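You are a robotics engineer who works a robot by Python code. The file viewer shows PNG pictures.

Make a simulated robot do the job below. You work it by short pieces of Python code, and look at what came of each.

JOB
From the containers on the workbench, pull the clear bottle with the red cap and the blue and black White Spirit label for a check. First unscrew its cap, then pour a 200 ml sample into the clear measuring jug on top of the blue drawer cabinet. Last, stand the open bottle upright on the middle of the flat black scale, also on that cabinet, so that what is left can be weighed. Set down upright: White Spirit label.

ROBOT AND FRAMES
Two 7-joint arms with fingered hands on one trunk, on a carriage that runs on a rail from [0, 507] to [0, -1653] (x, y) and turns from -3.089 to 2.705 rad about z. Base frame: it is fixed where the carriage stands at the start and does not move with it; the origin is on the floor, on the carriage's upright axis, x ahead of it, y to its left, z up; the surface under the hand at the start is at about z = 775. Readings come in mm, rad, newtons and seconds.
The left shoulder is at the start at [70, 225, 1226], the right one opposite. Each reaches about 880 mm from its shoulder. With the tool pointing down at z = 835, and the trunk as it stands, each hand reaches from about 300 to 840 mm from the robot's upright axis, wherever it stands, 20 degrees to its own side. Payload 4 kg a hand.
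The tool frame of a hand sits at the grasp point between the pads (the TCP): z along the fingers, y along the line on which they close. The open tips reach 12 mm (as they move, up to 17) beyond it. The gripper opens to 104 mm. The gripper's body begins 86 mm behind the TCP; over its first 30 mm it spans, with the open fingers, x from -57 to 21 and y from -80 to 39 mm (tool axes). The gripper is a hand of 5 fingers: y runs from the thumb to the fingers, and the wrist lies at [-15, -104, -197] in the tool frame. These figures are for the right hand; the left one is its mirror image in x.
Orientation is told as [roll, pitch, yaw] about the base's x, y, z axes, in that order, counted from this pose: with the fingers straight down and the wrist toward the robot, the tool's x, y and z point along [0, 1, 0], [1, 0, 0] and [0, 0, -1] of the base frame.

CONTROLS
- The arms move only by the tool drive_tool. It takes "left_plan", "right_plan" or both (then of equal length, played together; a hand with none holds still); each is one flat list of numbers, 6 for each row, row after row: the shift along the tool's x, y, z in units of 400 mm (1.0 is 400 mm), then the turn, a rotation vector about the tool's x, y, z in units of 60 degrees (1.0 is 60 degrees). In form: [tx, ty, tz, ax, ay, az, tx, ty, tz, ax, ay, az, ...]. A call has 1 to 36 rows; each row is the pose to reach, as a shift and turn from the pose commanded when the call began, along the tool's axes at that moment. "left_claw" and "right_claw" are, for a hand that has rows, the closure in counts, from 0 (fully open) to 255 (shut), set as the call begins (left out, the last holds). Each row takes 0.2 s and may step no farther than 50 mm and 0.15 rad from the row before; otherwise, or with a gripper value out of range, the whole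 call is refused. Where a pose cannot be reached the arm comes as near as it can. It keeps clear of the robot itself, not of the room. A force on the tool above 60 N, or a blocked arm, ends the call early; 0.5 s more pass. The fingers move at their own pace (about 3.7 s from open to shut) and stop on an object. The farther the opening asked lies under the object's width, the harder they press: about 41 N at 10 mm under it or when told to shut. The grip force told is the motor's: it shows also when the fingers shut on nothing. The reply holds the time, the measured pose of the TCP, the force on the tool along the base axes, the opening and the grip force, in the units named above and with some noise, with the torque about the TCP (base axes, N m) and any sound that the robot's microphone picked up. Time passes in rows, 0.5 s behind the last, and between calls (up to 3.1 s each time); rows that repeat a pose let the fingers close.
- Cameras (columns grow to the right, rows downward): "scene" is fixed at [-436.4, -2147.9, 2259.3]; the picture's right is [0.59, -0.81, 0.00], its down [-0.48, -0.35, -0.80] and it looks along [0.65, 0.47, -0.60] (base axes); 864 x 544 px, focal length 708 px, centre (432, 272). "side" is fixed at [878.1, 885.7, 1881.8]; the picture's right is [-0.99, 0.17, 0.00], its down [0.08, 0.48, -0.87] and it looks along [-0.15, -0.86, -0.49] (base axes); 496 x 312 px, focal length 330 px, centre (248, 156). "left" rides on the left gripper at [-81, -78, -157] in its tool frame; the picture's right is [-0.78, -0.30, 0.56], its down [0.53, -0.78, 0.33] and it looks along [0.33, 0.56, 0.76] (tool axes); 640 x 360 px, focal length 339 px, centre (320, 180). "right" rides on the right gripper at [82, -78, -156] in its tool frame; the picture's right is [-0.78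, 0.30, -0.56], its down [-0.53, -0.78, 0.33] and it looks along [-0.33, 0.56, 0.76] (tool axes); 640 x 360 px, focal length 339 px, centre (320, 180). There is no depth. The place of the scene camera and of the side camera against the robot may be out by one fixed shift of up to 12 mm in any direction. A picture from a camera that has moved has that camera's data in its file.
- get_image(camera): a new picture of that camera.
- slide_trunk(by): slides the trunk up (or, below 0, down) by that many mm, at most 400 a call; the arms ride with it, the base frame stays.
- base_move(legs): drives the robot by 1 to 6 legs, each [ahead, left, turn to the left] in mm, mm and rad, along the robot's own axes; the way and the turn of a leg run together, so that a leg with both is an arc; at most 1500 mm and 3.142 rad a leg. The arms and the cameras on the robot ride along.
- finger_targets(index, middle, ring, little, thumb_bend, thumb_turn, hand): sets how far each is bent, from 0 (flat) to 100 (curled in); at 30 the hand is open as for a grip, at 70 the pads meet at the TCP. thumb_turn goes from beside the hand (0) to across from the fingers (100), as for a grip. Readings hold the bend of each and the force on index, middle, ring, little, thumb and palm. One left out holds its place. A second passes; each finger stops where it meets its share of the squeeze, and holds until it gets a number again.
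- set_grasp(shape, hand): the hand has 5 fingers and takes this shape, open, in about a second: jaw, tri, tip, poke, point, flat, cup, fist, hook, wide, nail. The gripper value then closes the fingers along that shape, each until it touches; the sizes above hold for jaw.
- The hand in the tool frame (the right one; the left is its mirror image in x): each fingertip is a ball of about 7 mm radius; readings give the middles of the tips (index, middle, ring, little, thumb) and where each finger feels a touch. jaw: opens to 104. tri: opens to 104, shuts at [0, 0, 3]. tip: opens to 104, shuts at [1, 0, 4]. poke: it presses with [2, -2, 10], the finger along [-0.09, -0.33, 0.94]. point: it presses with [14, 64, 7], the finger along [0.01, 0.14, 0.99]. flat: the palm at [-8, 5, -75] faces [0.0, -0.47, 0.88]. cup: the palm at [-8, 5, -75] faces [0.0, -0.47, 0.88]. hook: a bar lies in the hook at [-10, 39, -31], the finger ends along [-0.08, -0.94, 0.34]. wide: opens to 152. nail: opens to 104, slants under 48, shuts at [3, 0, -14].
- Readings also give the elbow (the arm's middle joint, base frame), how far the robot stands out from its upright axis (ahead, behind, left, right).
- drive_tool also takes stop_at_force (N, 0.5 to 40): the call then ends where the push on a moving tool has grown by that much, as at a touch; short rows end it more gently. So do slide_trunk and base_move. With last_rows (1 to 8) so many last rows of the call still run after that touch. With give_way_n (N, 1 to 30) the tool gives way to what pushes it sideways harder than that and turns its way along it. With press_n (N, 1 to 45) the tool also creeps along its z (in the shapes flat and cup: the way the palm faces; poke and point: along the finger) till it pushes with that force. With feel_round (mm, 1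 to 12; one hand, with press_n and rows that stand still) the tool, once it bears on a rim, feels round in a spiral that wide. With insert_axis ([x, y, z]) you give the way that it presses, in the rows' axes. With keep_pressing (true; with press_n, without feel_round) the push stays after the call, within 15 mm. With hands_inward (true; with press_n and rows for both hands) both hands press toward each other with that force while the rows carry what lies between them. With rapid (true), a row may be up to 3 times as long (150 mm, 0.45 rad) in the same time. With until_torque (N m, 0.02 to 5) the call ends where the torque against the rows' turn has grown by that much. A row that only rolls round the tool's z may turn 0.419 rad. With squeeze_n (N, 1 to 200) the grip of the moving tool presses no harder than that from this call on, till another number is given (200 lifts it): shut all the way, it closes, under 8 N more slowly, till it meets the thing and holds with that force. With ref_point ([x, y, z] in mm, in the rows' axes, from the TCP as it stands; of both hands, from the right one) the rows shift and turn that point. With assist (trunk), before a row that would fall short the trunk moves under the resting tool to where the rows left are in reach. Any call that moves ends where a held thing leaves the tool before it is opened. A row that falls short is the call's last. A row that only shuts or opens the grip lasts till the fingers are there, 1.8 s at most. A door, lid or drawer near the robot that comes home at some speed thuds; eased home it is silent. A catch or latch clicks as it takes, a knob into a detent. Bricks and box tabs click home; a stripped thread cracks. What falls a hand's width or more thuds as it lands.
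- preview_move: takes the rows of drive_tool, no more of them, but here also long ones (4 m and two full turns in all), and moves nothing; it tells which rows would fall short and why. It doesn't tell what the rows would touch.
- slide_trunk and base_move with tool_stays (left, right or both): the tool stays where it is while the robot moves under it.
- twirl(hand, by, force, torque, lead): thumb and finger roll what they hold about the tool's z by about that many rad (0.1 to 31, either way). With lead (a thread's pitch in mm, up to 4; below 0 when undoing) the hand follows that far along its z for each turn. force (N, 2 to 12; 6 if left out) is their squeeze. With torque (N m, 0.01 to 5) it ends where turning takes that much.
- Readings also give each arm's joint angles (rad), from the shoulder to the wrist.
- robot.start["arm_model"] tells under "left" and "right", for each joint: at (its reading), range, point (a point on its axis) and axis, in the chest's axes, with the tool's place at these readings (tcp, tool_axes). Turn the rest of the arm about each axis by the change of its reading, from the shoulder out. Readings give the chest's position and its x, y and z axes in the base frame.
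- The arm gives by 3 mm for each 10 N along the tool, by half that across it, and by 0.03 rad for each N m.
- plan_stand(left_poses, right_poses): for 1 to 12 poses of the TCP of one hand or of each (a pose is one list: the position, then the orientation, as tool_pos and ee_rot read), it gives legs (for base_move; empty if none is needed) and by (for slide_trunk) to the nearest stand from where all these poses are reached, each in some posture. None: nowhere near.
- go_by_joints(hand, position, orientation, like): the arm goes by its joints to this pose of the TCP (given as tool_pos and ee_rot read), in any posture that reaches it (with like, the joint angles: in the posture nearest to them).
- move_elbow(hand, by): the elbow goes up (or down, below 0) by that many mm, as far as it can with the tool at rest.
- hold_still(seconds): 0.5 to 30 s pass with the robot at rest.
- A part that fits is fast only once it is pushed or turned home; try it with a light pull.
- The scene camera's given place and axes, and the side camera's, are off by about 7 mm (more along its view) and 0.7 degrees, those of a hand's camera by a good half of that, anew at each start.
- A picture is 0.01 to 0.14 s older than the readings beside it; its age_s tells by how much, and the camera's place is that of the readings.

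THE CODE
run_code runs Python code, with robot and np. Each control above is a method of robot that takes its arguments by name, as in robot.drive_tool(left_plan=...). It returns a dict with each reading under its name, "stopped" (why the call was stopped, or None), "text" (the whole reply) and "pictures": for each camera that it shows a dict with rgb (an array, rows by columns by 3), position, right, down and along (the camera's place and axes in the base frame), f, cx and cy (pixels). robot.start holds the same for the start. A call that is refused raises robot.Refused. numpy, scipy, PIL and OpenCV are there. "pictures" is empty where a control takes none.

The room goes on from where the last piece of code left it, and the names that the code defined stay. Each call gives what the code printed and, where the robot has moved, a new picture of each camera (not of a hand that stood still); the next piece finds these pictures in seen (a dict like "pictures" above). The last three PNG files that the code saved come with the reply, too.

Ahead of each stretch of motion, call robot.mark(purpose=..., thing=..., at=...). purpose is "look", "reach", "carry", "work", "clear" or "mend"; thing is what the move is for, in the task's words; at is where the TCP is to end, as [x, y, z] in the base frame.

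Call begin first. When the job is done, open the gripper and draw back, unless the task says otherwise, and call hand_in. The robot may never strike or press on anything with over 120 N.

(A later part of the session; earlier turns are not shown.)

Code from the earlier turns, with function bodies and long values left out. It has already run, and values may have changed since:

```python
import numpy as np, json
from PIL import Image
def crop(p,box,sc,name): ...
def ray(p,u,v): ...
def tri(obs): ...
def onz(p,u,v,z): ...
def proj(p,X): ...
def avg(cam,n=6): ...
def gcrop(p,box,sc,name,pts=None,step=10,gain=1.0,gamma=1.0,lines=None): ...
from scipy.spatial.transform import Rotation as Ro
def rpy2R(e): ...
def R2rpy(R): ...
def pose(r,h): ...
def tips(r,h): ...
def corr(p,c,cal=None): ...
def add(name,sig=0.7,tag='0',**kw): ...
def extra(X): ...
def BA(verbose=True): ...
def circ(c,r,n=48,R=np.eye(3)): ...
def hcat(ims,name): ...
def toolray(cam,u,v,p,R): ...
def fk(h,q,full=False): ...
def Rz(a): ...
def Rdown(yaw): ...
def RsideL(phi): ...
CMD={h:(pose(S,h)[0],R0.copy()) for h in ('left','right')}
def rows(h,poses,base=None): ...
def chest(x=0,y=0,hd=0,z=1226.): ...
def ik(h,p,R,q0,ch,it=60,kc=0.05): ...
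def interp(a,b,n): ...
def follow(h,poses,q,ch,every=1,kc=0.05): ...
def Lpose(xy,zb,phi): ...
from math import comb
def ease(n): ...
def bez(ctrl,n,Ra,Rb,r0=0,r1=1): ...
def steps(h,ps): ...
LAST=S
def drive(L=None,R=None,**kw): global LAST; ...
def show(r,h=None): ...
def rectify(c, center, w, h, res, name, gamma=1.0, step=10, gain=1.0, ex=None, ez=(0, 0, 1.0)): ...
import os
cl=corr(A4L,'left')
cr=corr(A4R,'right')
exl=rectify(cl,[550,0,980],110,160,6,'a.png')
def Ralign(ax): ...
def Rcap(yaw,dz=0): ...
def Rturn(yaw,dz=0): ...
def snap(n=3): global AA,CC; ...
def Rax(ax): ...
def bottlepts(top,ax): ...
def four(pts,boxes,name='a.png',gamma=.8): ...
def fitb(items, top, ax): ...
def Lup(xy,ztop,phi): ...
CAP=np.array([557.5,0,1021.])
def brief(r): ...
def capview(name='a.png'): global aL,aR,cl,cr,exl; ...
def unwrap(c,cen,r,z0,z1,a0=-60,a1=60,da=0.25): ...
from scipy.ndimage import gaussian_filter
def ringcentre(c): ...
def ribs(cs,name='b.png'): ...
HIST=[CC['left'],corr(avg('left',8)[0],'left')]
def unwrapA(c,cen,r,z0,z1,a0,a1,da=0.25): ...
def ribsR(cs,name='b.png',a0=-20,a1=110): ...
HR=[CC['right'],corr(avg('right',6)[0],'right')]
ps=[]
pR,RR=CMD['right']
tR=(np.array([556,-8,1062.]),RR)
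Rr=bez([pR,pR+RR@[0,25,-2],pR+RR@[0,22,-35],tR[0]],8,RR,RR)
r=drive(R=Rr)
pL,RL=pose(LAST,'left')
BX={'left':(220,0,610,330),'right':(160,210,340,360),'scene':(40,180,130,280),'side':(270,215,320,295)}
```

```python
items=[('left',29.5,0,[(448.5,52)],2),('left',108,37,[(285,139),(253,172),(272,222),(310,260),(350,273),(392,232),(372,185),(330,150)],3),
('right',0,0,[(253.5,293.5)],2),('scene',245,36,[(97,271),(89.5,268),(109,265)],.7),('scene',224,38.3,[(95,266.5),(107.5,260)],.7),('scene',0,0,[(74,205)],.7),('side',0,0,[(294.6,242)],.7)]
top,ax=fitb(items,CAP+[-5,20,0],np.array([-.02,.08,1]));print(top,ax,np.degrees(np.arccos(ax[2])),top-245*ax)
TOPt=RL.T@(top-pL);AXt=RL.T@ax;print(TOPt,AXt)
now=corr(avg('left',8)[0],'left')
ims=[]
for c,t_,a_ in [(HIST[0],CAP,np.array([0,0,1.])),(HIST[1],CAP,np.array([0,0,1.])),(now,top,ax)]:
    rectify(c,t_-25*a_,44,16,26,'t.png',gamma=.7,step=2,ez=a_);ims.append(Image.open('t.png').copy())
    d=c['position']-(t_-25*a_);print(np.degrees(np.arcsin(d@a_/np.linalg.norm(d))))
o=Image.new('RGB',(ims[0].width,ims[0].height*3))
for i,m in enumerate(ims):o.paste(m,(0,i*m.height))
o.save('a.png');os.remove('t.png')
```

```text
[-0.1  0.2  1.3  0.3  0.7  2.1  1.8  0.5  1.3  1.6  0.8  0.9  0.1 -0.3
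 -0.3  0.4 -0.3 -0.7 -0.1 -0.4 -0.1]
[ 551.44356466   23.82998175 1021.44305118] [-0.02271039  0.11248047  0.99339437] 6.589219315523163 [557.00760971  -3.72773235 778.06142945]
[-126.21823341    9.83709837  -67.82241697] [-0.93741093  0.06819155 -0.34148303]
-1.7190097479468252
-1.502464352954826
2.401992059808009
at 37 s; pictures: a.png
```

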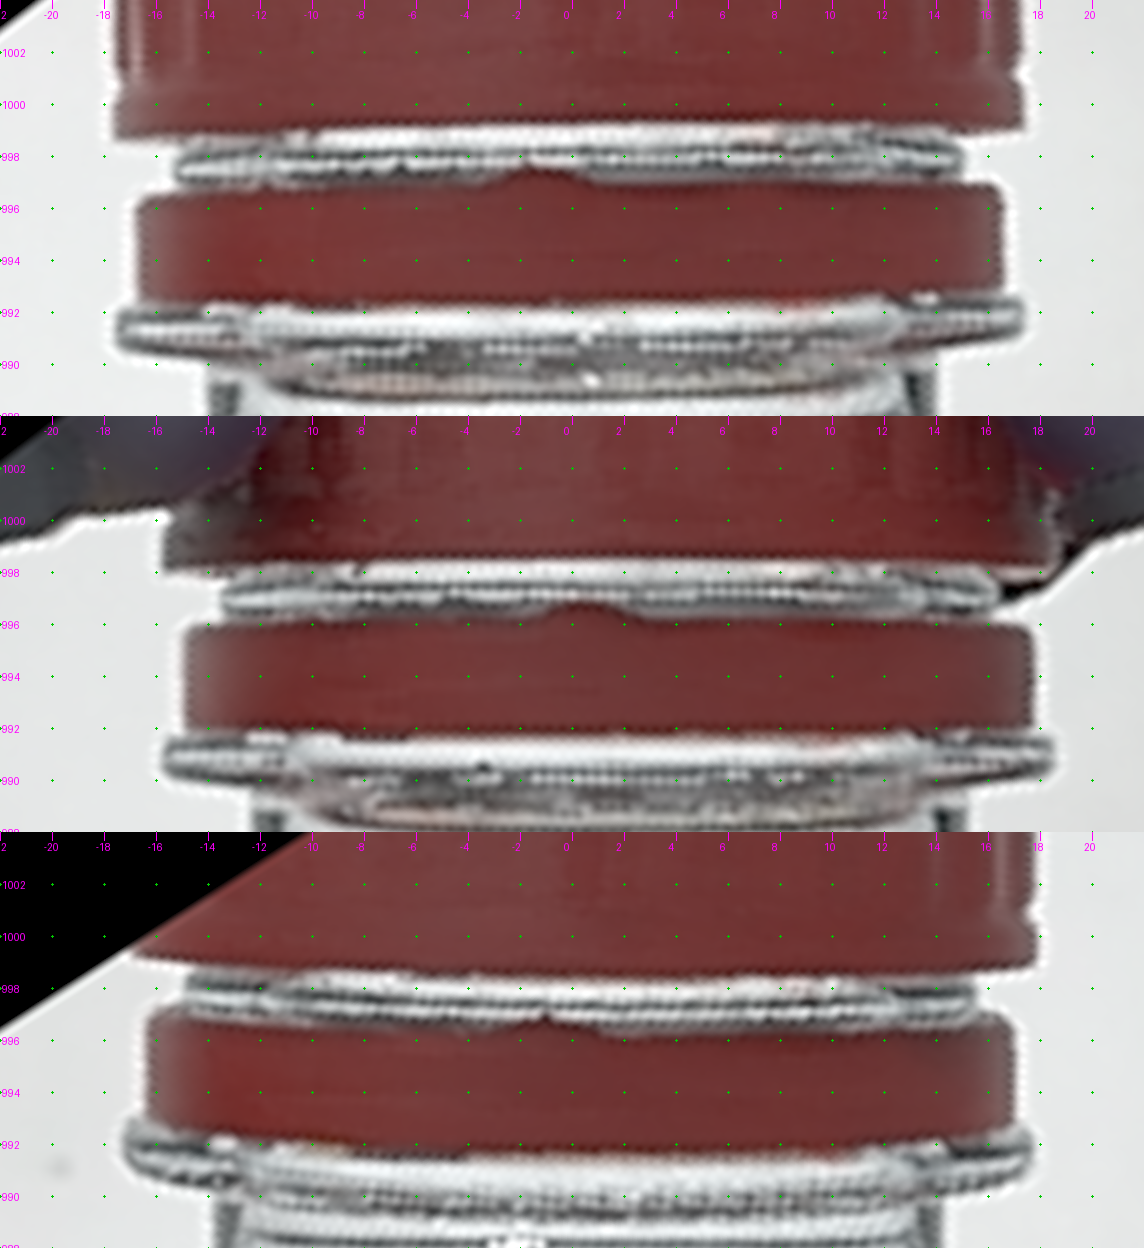

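```python
def Rpin(psi,th): return Rdown(psi)@Ro.from_euler('y',th,degrees=True).as_matrix()
print(Rpin(0,90).round(2))
for th in (45,70,85):
    ys=[-60,-40,-20,0,15,30,45,60,75,90]
    ps=[(np.array([557,0,1045.]),Rpin(-60,th))]+[(np.array([557,0,1010.]),Rpin(y,th)) for y in ys]
    pv=robot.preview_move(right_plan=rows('right',ps));print(th,pv['text'].split('\n')[0])
q=follow('right',interp(CMD['right'],(np.array([557,0,1010.]),Rpin(-45,70)),12),np.array(LAST['right_joint angles']),chest(),6)
q=follow('right',[(np.array([557,0,1010.]),Rpin(y,70)) for y in range(-40,91,5)],q,chest(),3)
print(pL+RL@[-81,-78,-157])
```

```text
[[ 0.  1.  0.]
 [ 0.  0.  1.]
 [ 1.  0. -0.]]
45 right hand would fall short: row 11 (row 11: joint 3, 5 at its end (1 is at the shoulder); short by 2.0 mm and 0.07 rad; another posture of the arm reaches the last pose; with assist the robot looks for a place from which the rows are in reach)
70 right hand would fall short: row 3, 4, 5, 6, 7, 8, 9, 10, 11 (row 3: joint 3, 5 at its end (1 is at the shoulder); short by 1.0 mm and 0.105 rad; no clear posture reaches the last pose from here; with assist the robot looks for a place from which the rows are in reach)
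85 right hand would fall short: row 3, 4, 5, 6, 7, 8, 9, 10, 11 (row 3: joint 3, 5 at its end (1 is at the shoulder); short by 2.0 mm and 0.262 rad; no clear posture reaches the last pose from here; with assist the robot looks for a place from which the rows are in reach)
5 [ 556.   -4. 1036.] [ 1.91  0.21 -2.    1.93 -2.09  1.51 -0.07] e0.000 elb [ 390. -279. 1329.] wr [ 402.   13. 1197.]
11 [ 557.    0. 1010.] [ 1.97 -0.   -2.55  2.11 -2.84  1.47  0.86] e0.044 elb [ 389. -212. 1343.] wr [ 346.  -53. 1068.]
2 [ 557.    0. 1010.] [ 1.99  0.13 -2.55  2.15 -2.84  1.28  0.84] e0.373 elb [ 386. -257. 1349.] wr [ 355.  -82. 1082.]
5 [ 557.    0. 1010.] [ 0.44  0.54 -0.72  2.04 -2.82  0.7  -1.37] e0.000 elb [ 210. -389.  963.] wr [ 407. -157. 1063.]
8 [ 557.    0. 1010.] [ 0.82  0.77 -1.13  1.9  -2.39  0.34 -1.48] e0.000 elb [ 264. -450. 1059.] wr [ 453. -190. 1063.]
11 [ 557.    0. 1010.] [ 1.61  0.71 -2.12  1.7  -2.17 -0.29 -1.3 ] e0.000 elb [ 340. -433. 1225.] wr [ 505. -211. 1063.]
14 [ 557.    0. 1010.] [ 1.71  0.54 -2.33  1.46 -2.47 -0.67 -0.94] e0.000 elb [ 368. -386. 1255.] wr [ 562. -217. 1063.]
17 [ 557.    0. 1010.] [ 1.69  0.38 -2.39  1.17 -2.61 -1.03 -0.81] e0.000 elb [ 390. -338. 1249.] wr [ 618. -208. 1063.]
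20 [ 557.    0. 1010.] [ 1.6   0.2  -2.42  0.81 -2.69 -1.41 -0.74] e0.000 elb [ 406. -280. 1220.] wr [ 670. -186. 1063.]
23 [ 557.    0. 1010.] [ 1.34 -0.09 -2.4   0.05 -2.77 -1.95 -0.64] e0.025 elb [ 403. -202. 1159.] wr [ 706. -152. 1066.]
26 [ 557.    0. 1010.] [ 1.36 -0.14 -2.41  0.05 -2.84 -1.99 -0.72] e0.165 elb [ 403. -185. 1165.] wr [ 704. -120. 1077.]
[429.08647434  69.28366775 995.45477158]
at 37 s; pictures: scene, side
```

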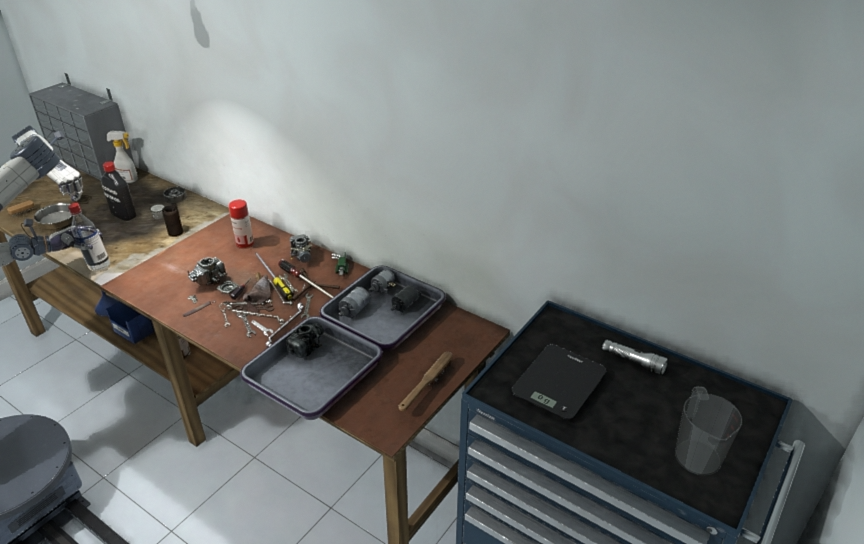

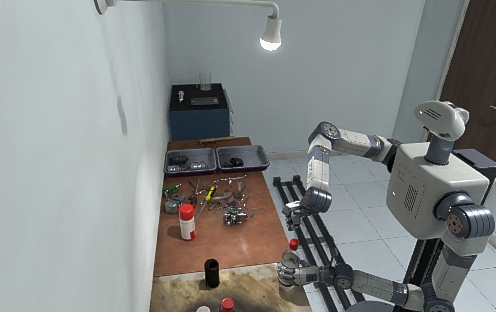

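```python
def trans(psi1,th1,n=30,lag=0.15,back=40):
    p0=CMD['right'][0];R1=Rpin(psi1,th1);p1=np.array([557,0,1010.])-R1[:,2]*back
    ctrl=[p0,p0+[0,-45,10],p1+[0,-30,15],p1];out=[]
    for i,s in enumerate(ease(n)):
        p=sum(comb(3,j)*s**j*(1-s)**(3-j)*c for j,c in enumerate(ctrl));t=(i+1)/n
        a=0.5-0.5*np.cos(np.pi*np.clip(t/(1-lag),0,1));b=0.5-0.5*np.cos(np.pi*np.clip((t-lag)/(1-lag),0,1))
        out.append((p,Rpin(-75.3+(psi1+75.3)*a,th1*b)))
    return out
for psi1,th1,lag in [(-20,88,.15),(-10,88,.15),(0,88,.15),(10,88,.15),(10,88,0),(20,88,.15),(0,78,.15),(10,78,.15)]:
    ps=trans(psi1,th1,26,lag)
    ps2=ps+[(np.array([557,0,1010.]),Rpin(y,th1)) for y in psi1+np.arange(0,100,10)]
    pv=robot.preview_move(right_plan=rows('right',ps2));print(psi1,th1,lag,steps('right',ps),pv['text'].split('\n')[0][:170])
```

```text
-20 88 0.15 (np.float64(5.0), 0.125) right hand would fall short: row 17, 18, 19, 20, 21, 22, 23, 24, 25, 26, 27, 28, 36 (row 17: joint 5 at its end (1 is at the shoulder); short by 4.0 mm and 0.087 rad; the
-10 88 0.15 (np.float64(5.1), 0.131) right hand would fall short: row 35, 36 (row 35: the arm is stretched; short by 1.0 mm and 0.087 rad; no clear posture reaches the last pose from here; it does with the t
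0 88 0.15 (np.float64(5.1), 0.138) right hand would fall short: row 34, 35, 36 (row 34: the arm is stretched; short by 1.0 mm and 0.087 rad; no clear posture reaches the last pose from here; with assist th
10 88 0.15 (np.float64(5.1), 0.146) right hand would fall short: row 33, 34, 35, 36 (row 33: the arm is stretched; short by 1.0 mm and 0.087 rad; no clear posture reaches the last pose from here; with assis
10 88 0 (np.float64(5.1), 0.129) right hand would fall short: row 33, 34, 35, 36 (row 33: the arm is stretched; short by 1.0 mm and 0.087 rad; no clear posture reaches the last pose from here; with assis
20 88 0.15 (np.float64(5.1), 0.154) right hand would fall short: row 32, 33, 34, 35, 36 (row 32: the arm is stretched; short by 1.0 mm and 0.087 rad; no clear posture reaches the last pose from here; with a
0 78 0.15 (np.float64(4.9), 0.129) right hand would fall short: row 35, 36 (row 35: joint 5 at its end (1 is at the shoulder); short by 2.0 mm and 0.209 rad; no clear posture reaches the last pose from her
10 78 0.15 (np.float64(4.9), 0.138) right hand would fall short: row 34, 35, 36 (row 34: the arm is stretched; short by 1.0 mm and 0.209 rad; no clear posture reaches the last pose from here; with assist th
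at 37 s; pictures: scene, side
```

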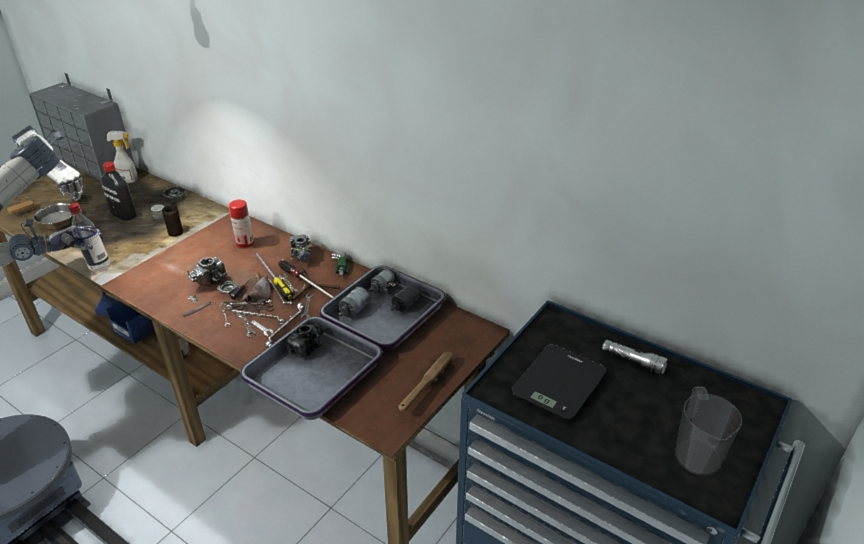

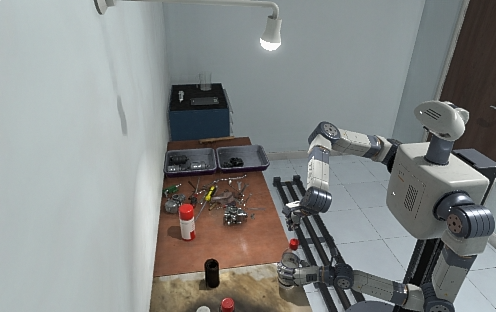

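```python
ax=np.array([-5.6,22.8,243.]);ax/=np.linalg.norm(ax)
piv=np.array([548.6,35.5,775.5]);Rc=Rax(ax).T
tL=(piv+Rc@(pL-piv)+[0,0.5,-1.5],Rc@RL);print(tL[0],CMD['left'][0],piv+Rc@(top-piv))
# the commanded pose of the left hand was reset to the measured one at the stop
CMD['left']=(pL,RL)
Rr=trans(-6,88,26,0.1)
L=bez([pL,tL[0]],8,RL,tL[1]);L+=[tL]*(len(Rr)-len(L))
pv=robot.preview_move(left_plan=rows('left',L),right_plan=rows('right',Rr));print(pv['text'].split('\n')[0],steps('right',Rr))
if pv['text'].startswith('every'):
    robot.mark(purpose='mend',thing='red cap of the White Spirit bottle (grip it from the side)',at=[557.,0.,1010.])
    r=robot.set_grasp(shape='tip',hand='right')
    r=drive(L=L,R=Rr,right_claw=115);show(r)
    snap();pL,RL=pose(LAST,'left')
    BX={'left':(220,0,610,330),'right':(150,120,400,360),'scene':(40,180,130,280),'side':(270,215,320,295)}
    four(bottlepts(CAP,[0,0,1]),BX)
```

```text
[566.40118173 -19.5762399  875.87344839] [563.9 -17.1 877.7] [5.57071839e+02 9.14863679e-01 1.01914802e+03]
every row is in reach (np.float64(5.1), 0.129)
left err [ 0.4 -1.2  1.8] [ 0.02 -0.11 -0.03]
right err [-1.1  2.7 -0.8] [ 0.41 -0.04 -0.02]
time: 44.7
left_tool_pos: [566.8, -20.8, 877.7]
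left_ee_rot: [-1.239, -0.061, 0.481]
left_ft_force: [0.3, -0.4, 2.8]
left_torque: [0.03, -0.01, 0.02]
left_opening: 48.0
left_finger_force: 35.9
left_shape: wide
left_bend: [51.0, 50.0, 47.0, 48.0, 55.0, 100.0]
left_finger forces: [21.3, 7.3, 5.6, 1.8, 37.8, 0.1]
left_fingertips: [[-7.5, 32.0, 3.5], [10.5, 33.7, 3.8], [27.3, 37.6, 0.3], [43.0, 39.4, -11.6], [-0.4, -32.3, 1.4]]
left_touch: [[-8.6, 37.5, -24.7], [10.9, 30.1, 0.7], [26.6, 32.6, -0.7], [43.3, 34.1, -13.1], [0.6, -29.9, -4.9]]
left_joint angles: [0.014, 0.049, -0.426, 1.749, -0.026, -0.4, 1.395]
left_elbow: [91.7, 232.8, 888.4]
right_tool_pos: [551.7, -37.1, 1010.6]
right_ee_rot: [1.543, 0.0, -0.105]
right_ft_force: [-0.2, -0.3, -0.2]
right_torque: [-0.01, 0.0, 0.01]
right_opening: 54.7
right_finger_force: 0.1
right_shape: tip
right_bend: [48.0, 93.0, 95.0, 96.0, 50.0, 100.0]
right_finger forces: [0.1, 0.1, 0.1, 0.0, 0.0, 0.1]
right_fingertips: [[0.0, 36.5, 4.2], [-8.3, -3.6, -47.1], [-24.7, -6.6, -54.5], [-36.7, -8.3, -62.0], [-0.5, -36.8, 2.8]]
right_joint angles: [0.497, 0.775, -0.895, 1.88, -2.74, 0.044, -1.133]
right_elbow: [202.4, -450.8, 1006.9]
left joints allow a turn about the tool's z of: [5.236, -0.524]
right joints allow a turn about the tool's z of: [6.283, -2.443]
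trunk travel left (down, up): [-721.0, 219.0]
robot x, y, heading: [2.4, -0.8, 0.002]
stands out: [613.0, 228.0, 727.0, 1873.0]
chest position: [-0.8, 0.8, 1226.8]
chest axes: [[1.0, 0.0, 0.0003], [0.0, 1.0, 0.0001], [-0.0003, -0.0001, 1.0]]
at 45 s; pictures: scene, right, left, side, a.png
```

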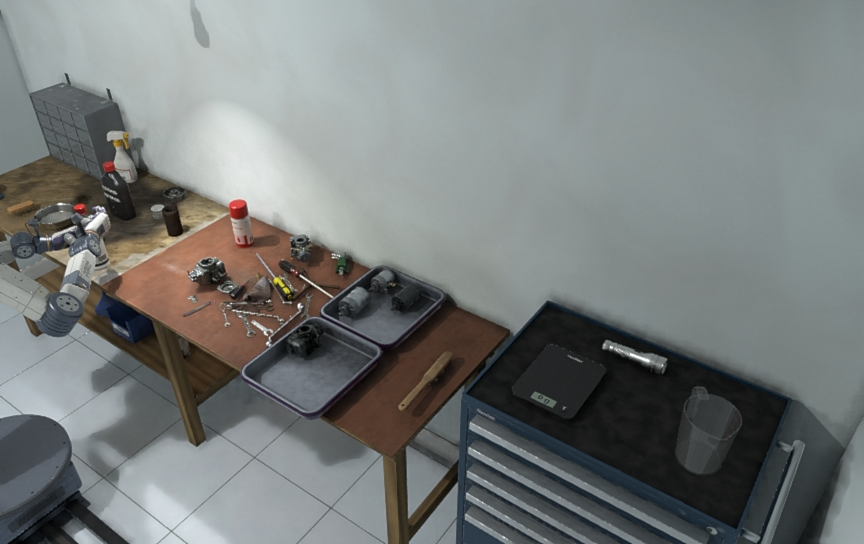

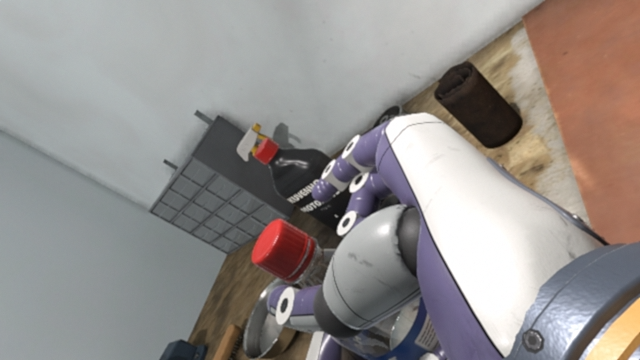

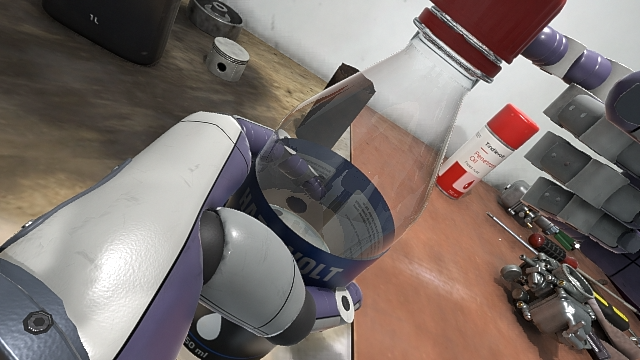

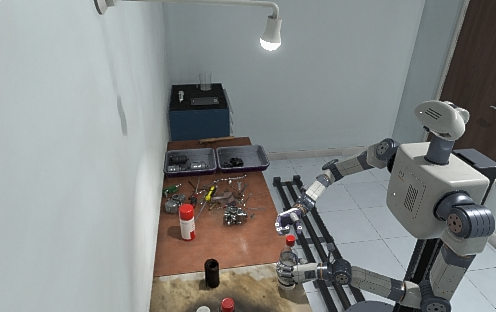

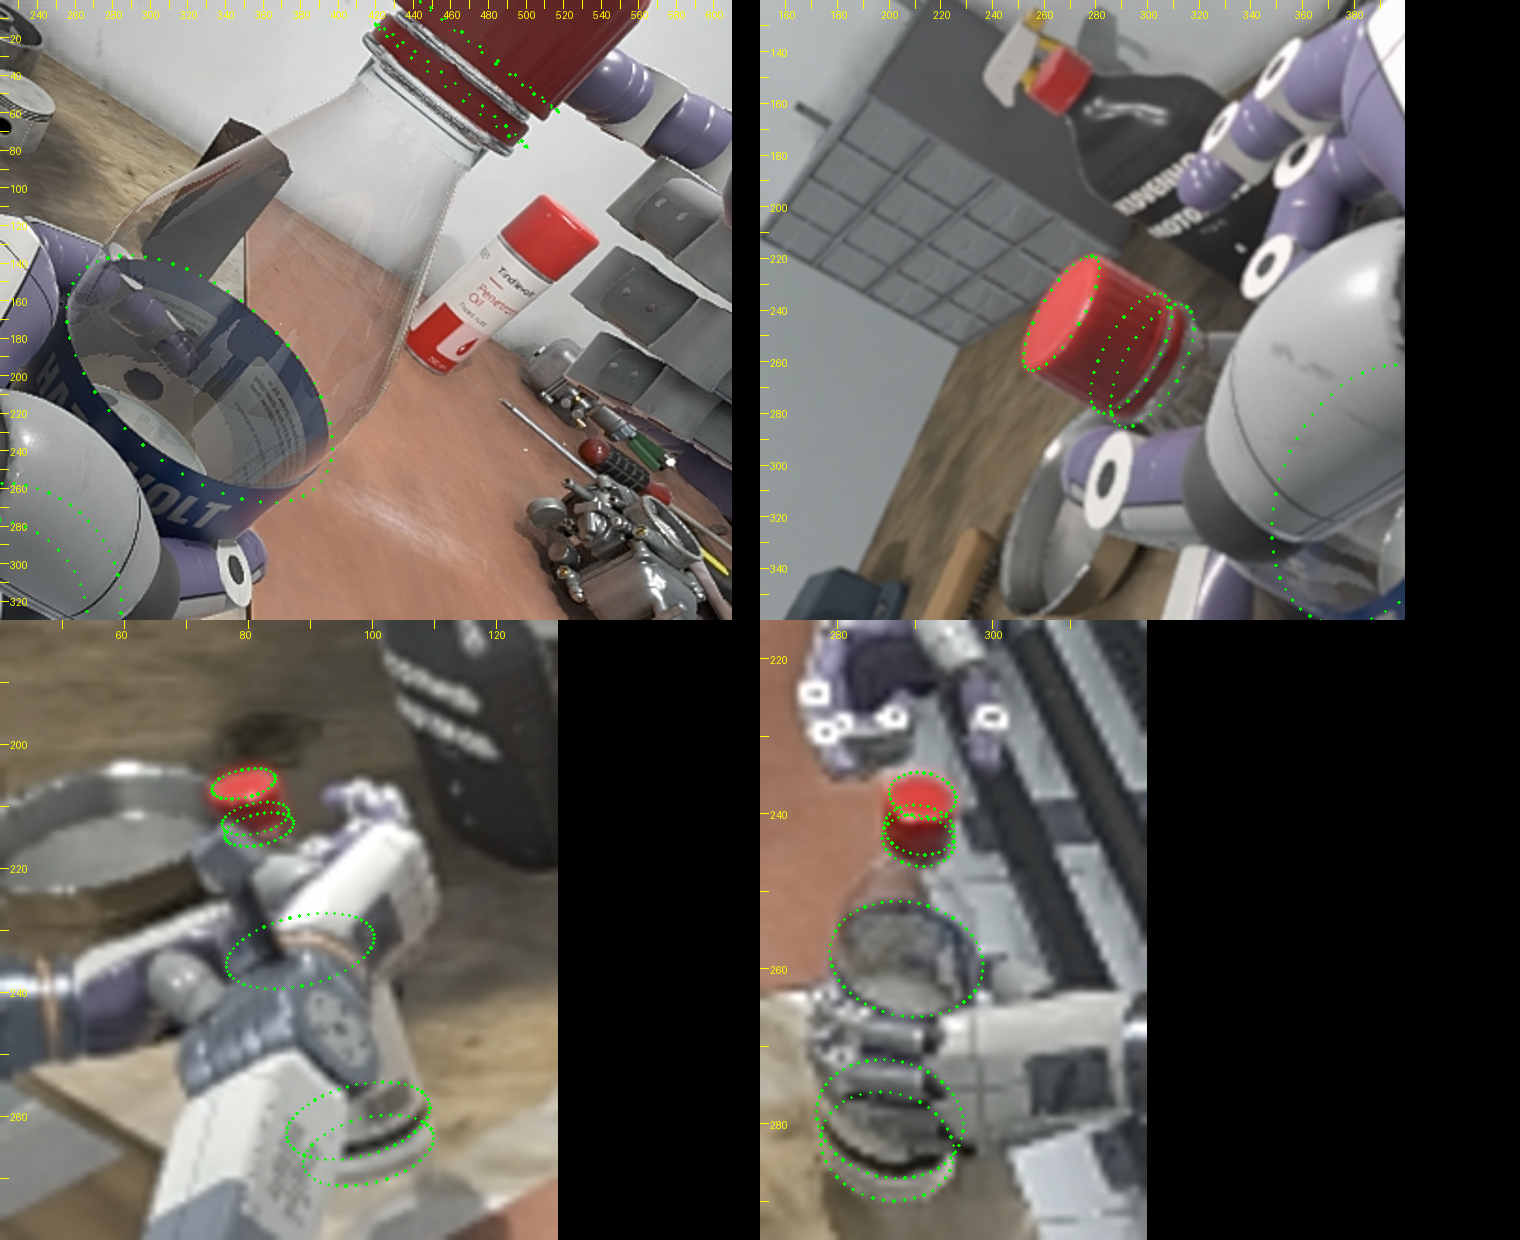

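```python
CAP=np.array([557.5,0,1020.5]);CM=CAP-[0,0,11]
ECC=np.array([0,0,2.3]);OFF=np.array([0.8,-1.5,0.6])
def Rside(psi,dz=0,th=89):
    R=Rpin(psi,th);return CM+OFF+[0,0,dz]-R@ECC,R
t=Rside(4)
ps=bez([CMD['right'][0],t[0]],6,CMD['right'][1],t[1])
pv=robot.preview_move(right_plan=rows('right',ps+[Rside(y) for y in range(6,64,2)]));print(pv['text'].split('\n')[0])
robot.mark(purpose='reach',thing='red cap of the White Spirit bottle',at=[float(v) for v in t[0]])
r=drive(R=ps,right_claw=125);show(r,'right')
def capview(name='a.png'):
    global aL,aR,cl,cr,exl
    aL,_=avg('left',3);aR,_=avg('right',4);cl=corr(aL,'left');cr=corr(aR,'right');aS,_=avg('side',3)
    exl=rectify(cl,[CAP[0],CAP[1],980],90,100,4.6,'t1.png',gamma=.7)
    pts=np.vstack([circ(CAP,16),tips(LAST,'right')[[0,4]]])
    gcrop(aR,(230,160,380,330),5.6,'t2.png',pts=proj(cr,pts),gamma=.7)
    gcrop(aS,(272,222,308,258),13,'t3.png',pts=proj(corr(aS,'side'),pts),gamma=.7)
    o=Image.new('RGB',(1310,952));o.paste(Image.open('t1.png'),(0,0));o.paste(Image.open('t3.png'),(0,470));o.paste(Image.open('t2.png'),(470,0));o.save(name)
    for f in ('t1.png','t2.png','t3.png'):os.remove(f)
capview();p,R=pose(LAST,'right');print('cap in tool',R.T@(CM-p))
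```

```text
every row is in reach
right err [0.  1.  0.4] [ 0.19  0.24 -0.16]
time: 46.2
right_tool_pos: [558.5, -2.8, 1010.5]
right_ee_rot: [1.557, 0.004, 0.067]
right_ft_force: [0.8, 0.4, 0.5]
right_torque: [-0.04, 0.0, -0.01]
right_opening: 54.1
right_finger_force: 0.1
right_shape: tip
right_bend: [49.0, 93.0, 95.0, 96.0, 49.0, 100.0]
right_finger forces: [0.1, 0.1, 0.0, 0.1, 0.0, 0.0]
right_fingertips: [[0.6, 34.5, 4.4], [-8.3, -3.6, -47.1], [-24.7, -6.6, -54.5], [-36.7, -8.3, -62.0], [0.5, -33.2, 2.9]]
right_joint angles: [0.853, 0.773, -1.306, 1.731, -2.463, -0.166, -1.223]
right_elbow: [267.1, -448.4, 1063.0]
right joints allow a turn about the tool's z of: [0.873, -2.443]
trunk travel left (down, up): [-722.0, 218.0]
robot x, y, heading: [2.4, -0.8, 0.002]
stands out: [614.0, 228.0, 727.0, 1873.0]
chest position: [-0.7, 0.2, 1226.2]
chest axes: [[1.0, 0.0, 0.0002], [0.0, 1.0, 0.0], [-0.0002, 0.0, 1.0]]
cap in tool [-0.96367225 -0.80629019  2.87423588]
at 46 s; pictures: scene, right, side, a.png
```

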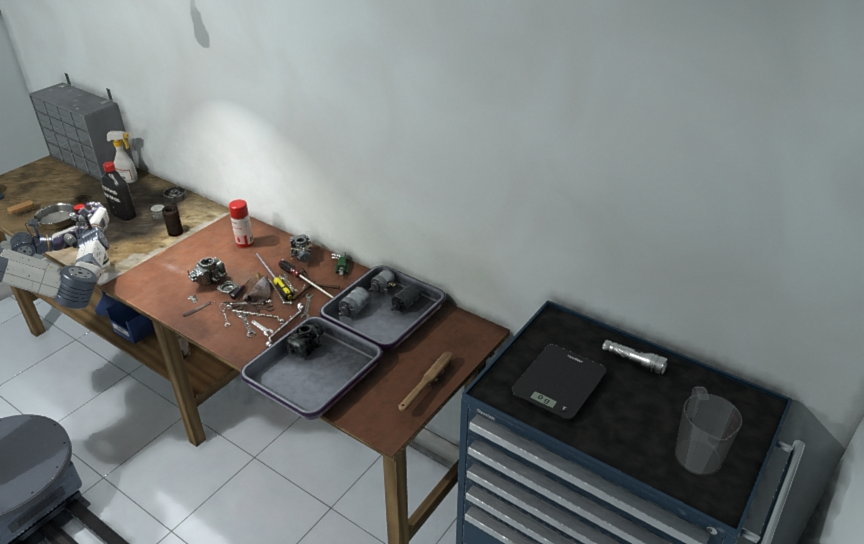

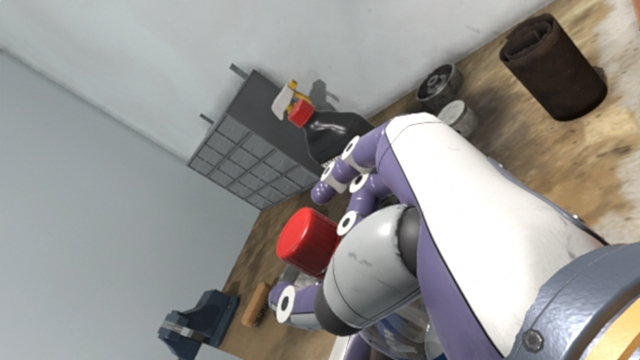

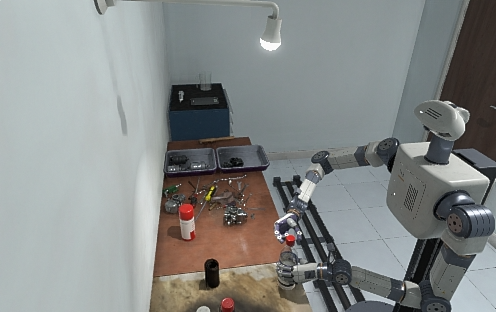

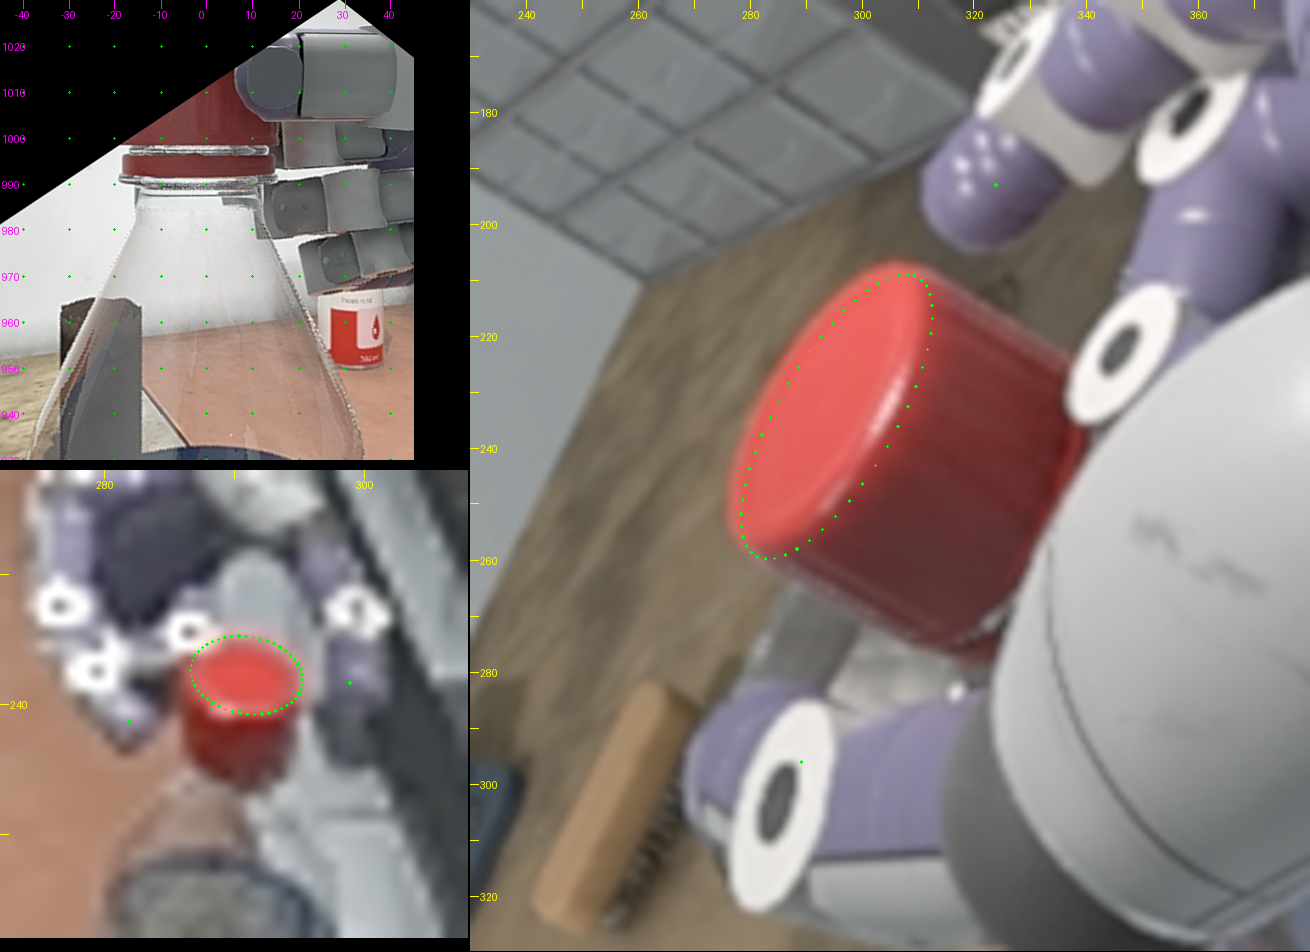

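```python
OFF=np.array([0.8,-0.4,0.4])
t=Rside(4)
r=drive(R=[t],right_claw=203);brief(r);capview()
```

```text
right err [-2.1  2.7  1.2] [ 0.19  0.24 -0.16]
left_ft_force [1.7, -0.2, 3.6]
left_torque [0.01, -0.04, -0.05]
left_fingertips [[-7.5, 32.0, 3.5], [12.0, 33.3, 3.0], [27.3, 37.6, 0.3], [43.1, 38.8, -11.6], [-1.5, -32.8, 2.2]]
right_ee_rot [1.557, 0.004, 0.067]
right_ft_force [-0.9, -1.0, -0.4]
right_torque [0.02, 0.01, -0.01]
right_opening 28.5
right_finger_force 27.8
right_bend [57.0, 93.0, 95.0, 96.0, 60.0, 100.0]
right_finger forces [0.7, 0.0, 0.0, 0.1, 1.6, 0.0]
right_fingertips [[-0.4, 23.3, 4.4], [-8.3, -3.6, -47.1], [-24.7, -6.6, -54.5], [-36.7, -8.3, -62.0], [0.1, -23.4, 4.6]]
right_touch [[-0.5, 17.0, 4.0], None, None, None, [0.2, -16.4, 2.8]]
[]
at 47 s; pictures: scene, right, side, a.png
```

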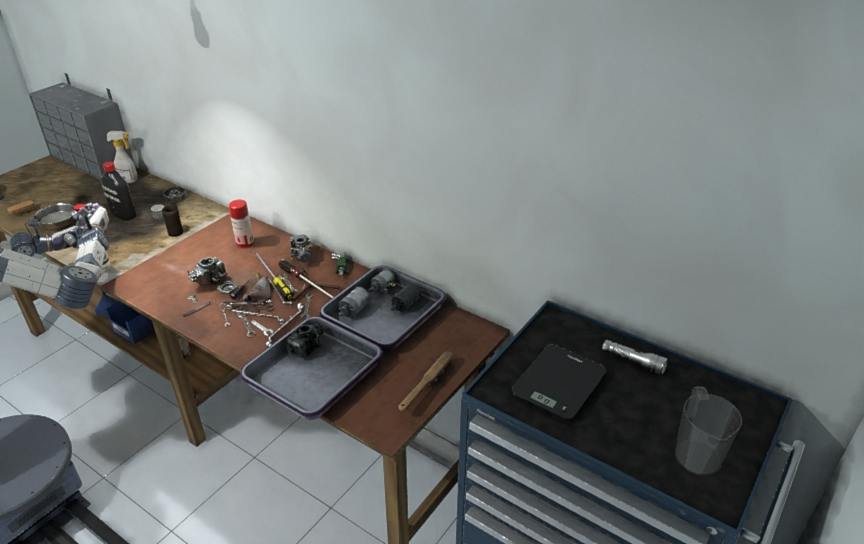

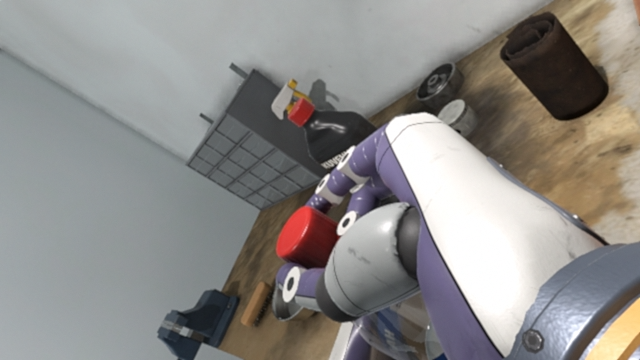

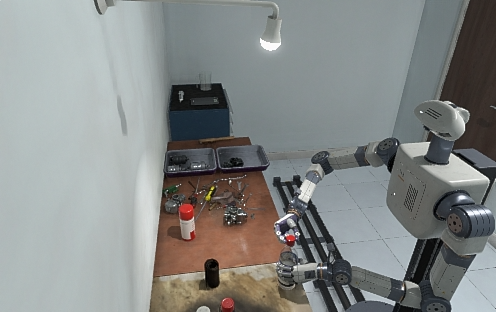

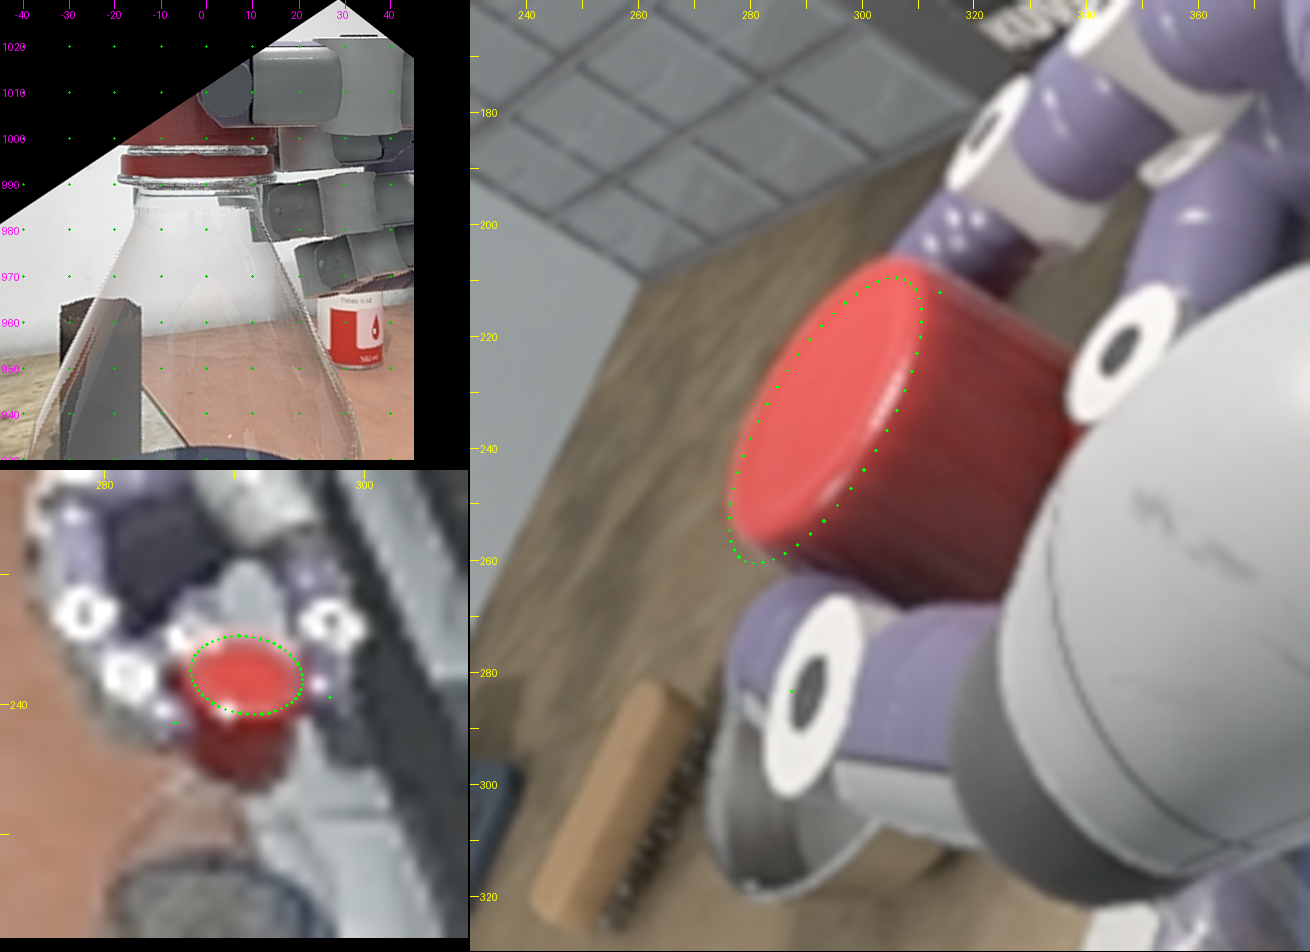

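```python
robot.mark(purpose='work',thing='red cap of the White Spirit bottle (unscrew)',at=[float(v) for v in t[0]])
def ribsR(cs,name='b.png',a0=-170,a1=-20):
    ims=[]
    for c in cs:
        w=unwrapA(c,CAP,16.8,1003,1016,a0,a1)[...,0];hp=w-gaussian_filter(w,(0,24))
        ims+=[np.clip(128+25*hp,0,255),np.zeros((3,hp.shape[1]))]
    im=Image.fromarray(np.vstack(ims).astype(np.uint8));im.resize((im.width*2,im.height*2)).save(name)
HR=[corr(avg('right',6)[0],'right')]
r=drive(R=[Rside(y) for y in (4,4,4,4.5,5.5,7,8.5,10)]);brief(r);capview()
HR.append(corr(avg('right',6)[0],'right'));ribsR(HR)
```

```text
right err [-3.1  2.8  1. ] [ 0.22 -0.02 -0.32]
left_ft_force [0.5, -2.3, 2.9]
left_torque [0.11, -0.12, 0.08]
left_fingertips [[-7.5, 32.0, 3.5], [12.0, 33.3, 3.0], [27.3, 37.6, 0.3], [43.2, 38.2, -13.3], [0.1, -32.0, 1.7]]
right_ee_rot [1.557, -0.001, 0.169]
right_ft_force [0.4, 2.6, 0.9]
right_torque [0.05, -0.09, -0.04]
right_opening 24.9
right_finger_force 20.8
right_bend [60.0, 100.0, 100.0, 100.0, 59.0, 100.0]
right_finger forces [23.4, 0.0, 0.1, 0.1, 23.7, 0.0]
right_fingertips [[1.0, 19.0, 2.9], [-8.9, -2.6, -59.2], [-25.6, -5.3, -64.9], [-36.8, -6.1, -69.9], [0.3, -21.9, 2.4]]
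right_touch [[-0.6, 15.9, 2.7], None, None, None, [0.3, -16.9, 2.1]]
[]
at 49 s; pictures: scene, right, side, a.png, b.png
```

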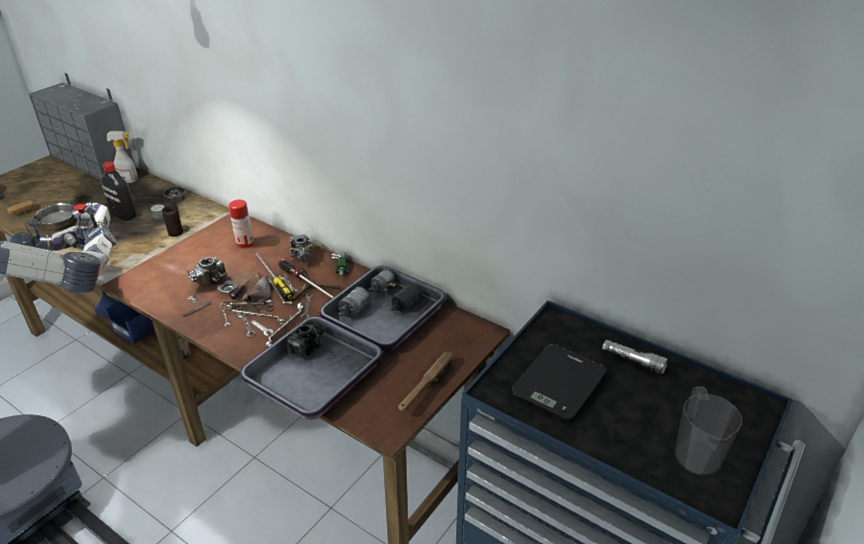

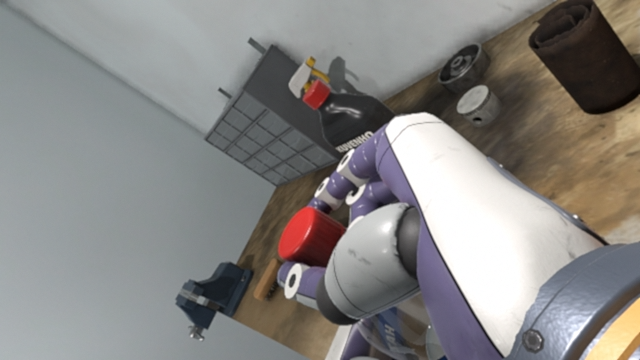

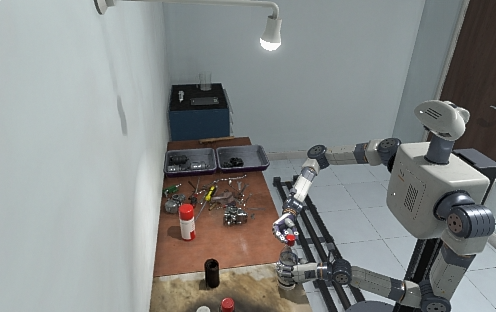

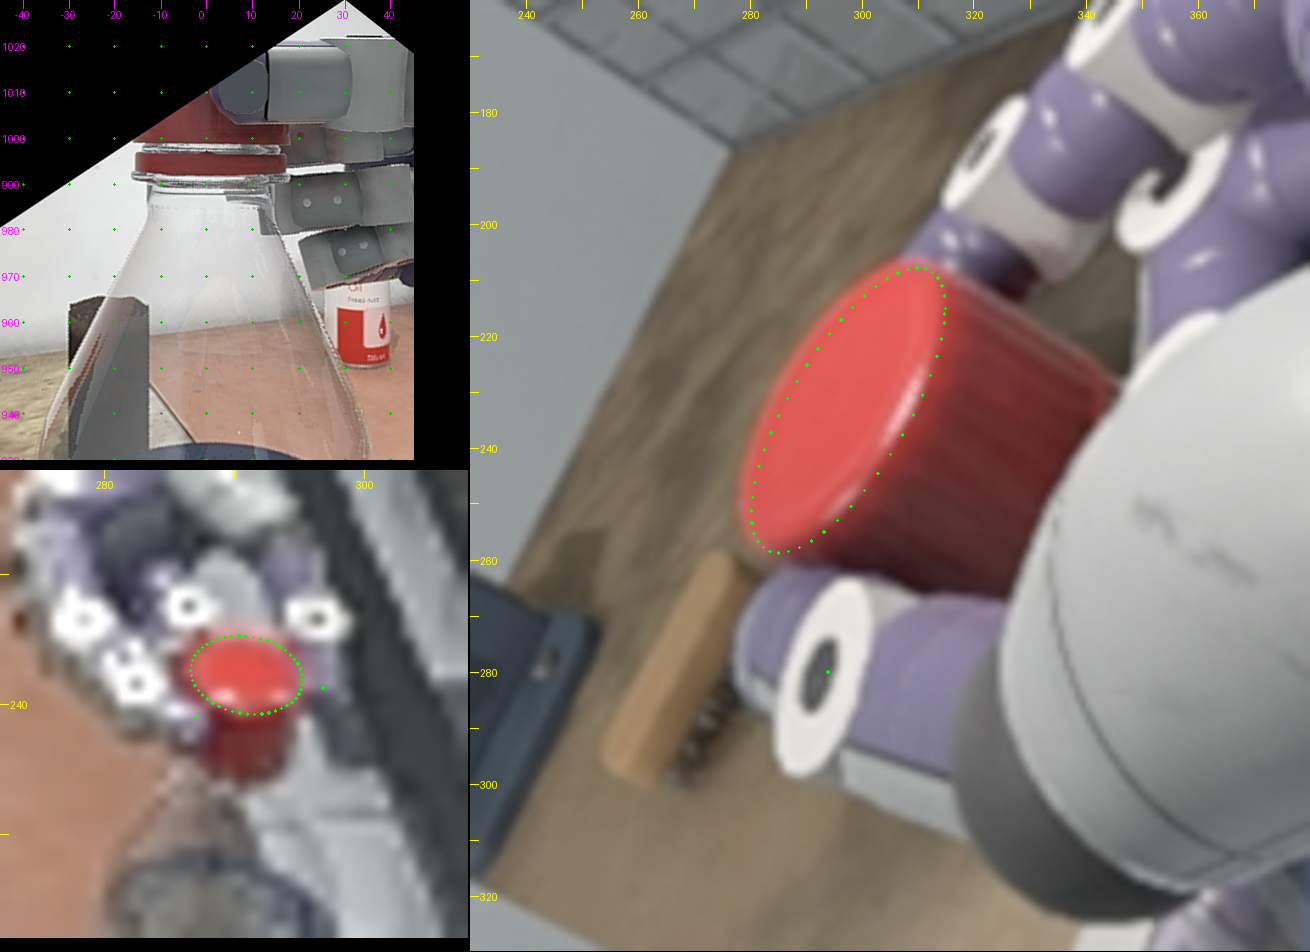

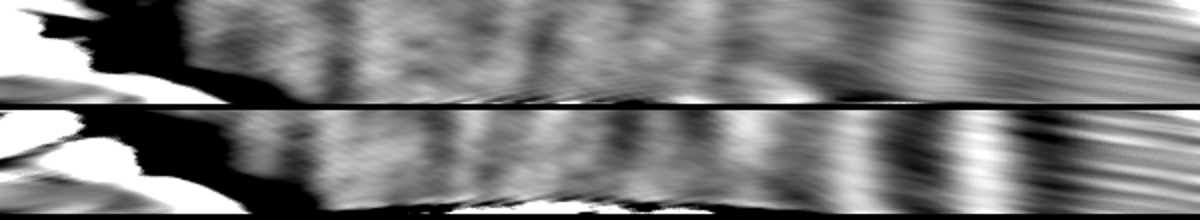

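```python
r=drive(R=[Rside(y) for y in (10,10,10.5,11.5,13,14.5,16,17)],right_claw=222);brief(r);capview()
HR.append(corr(avg('right',6)[0],'right'));ribsR(HR)
```

```text
right err [-3.4  3.   0.5] [ 0.43 -0.29 -0.55]
left_ft_force [4.3, -3.1, 3.1]
left_torque [0.05, 0.09, 0.3]
left_fingertips [[-7.5, 32.0, 3.5], [10.7, 32.7, 2.7], [27.3, 37.6, 0.3], [43.2, 38.2, -13.3], [-1.2, -32.2, 2.0]]
right_ee_rot [1.559, -0.007, 0.287]
right_ft_force [-2.0, 1.6, 2.7]
right_torque [0.04, -0.08, -0.36]
right_opening 27.5
right_finger_force 41.1
right_bend [59.0, 100.0, 100.0, 100.0, 61.0, 100.0]
right_finger forces [29.3, 0.0, 0.0, 0.0, 35.8, 0.1]
right_fingertips [[-0.4, 22.6, 1.6], [-8.9, -2.6, -59.2], [-25.6, -5.3, -64.9], [-36.8, -6.1, -69.9], [0.8, -16.6, 1.8]]
right_touch [[-0.4, 20.3, 1.0], None, None, None, [1.3, -12.8, 0.5]]
[]
at 51 s; pictures: scene, right, side, a.png, b.png
```

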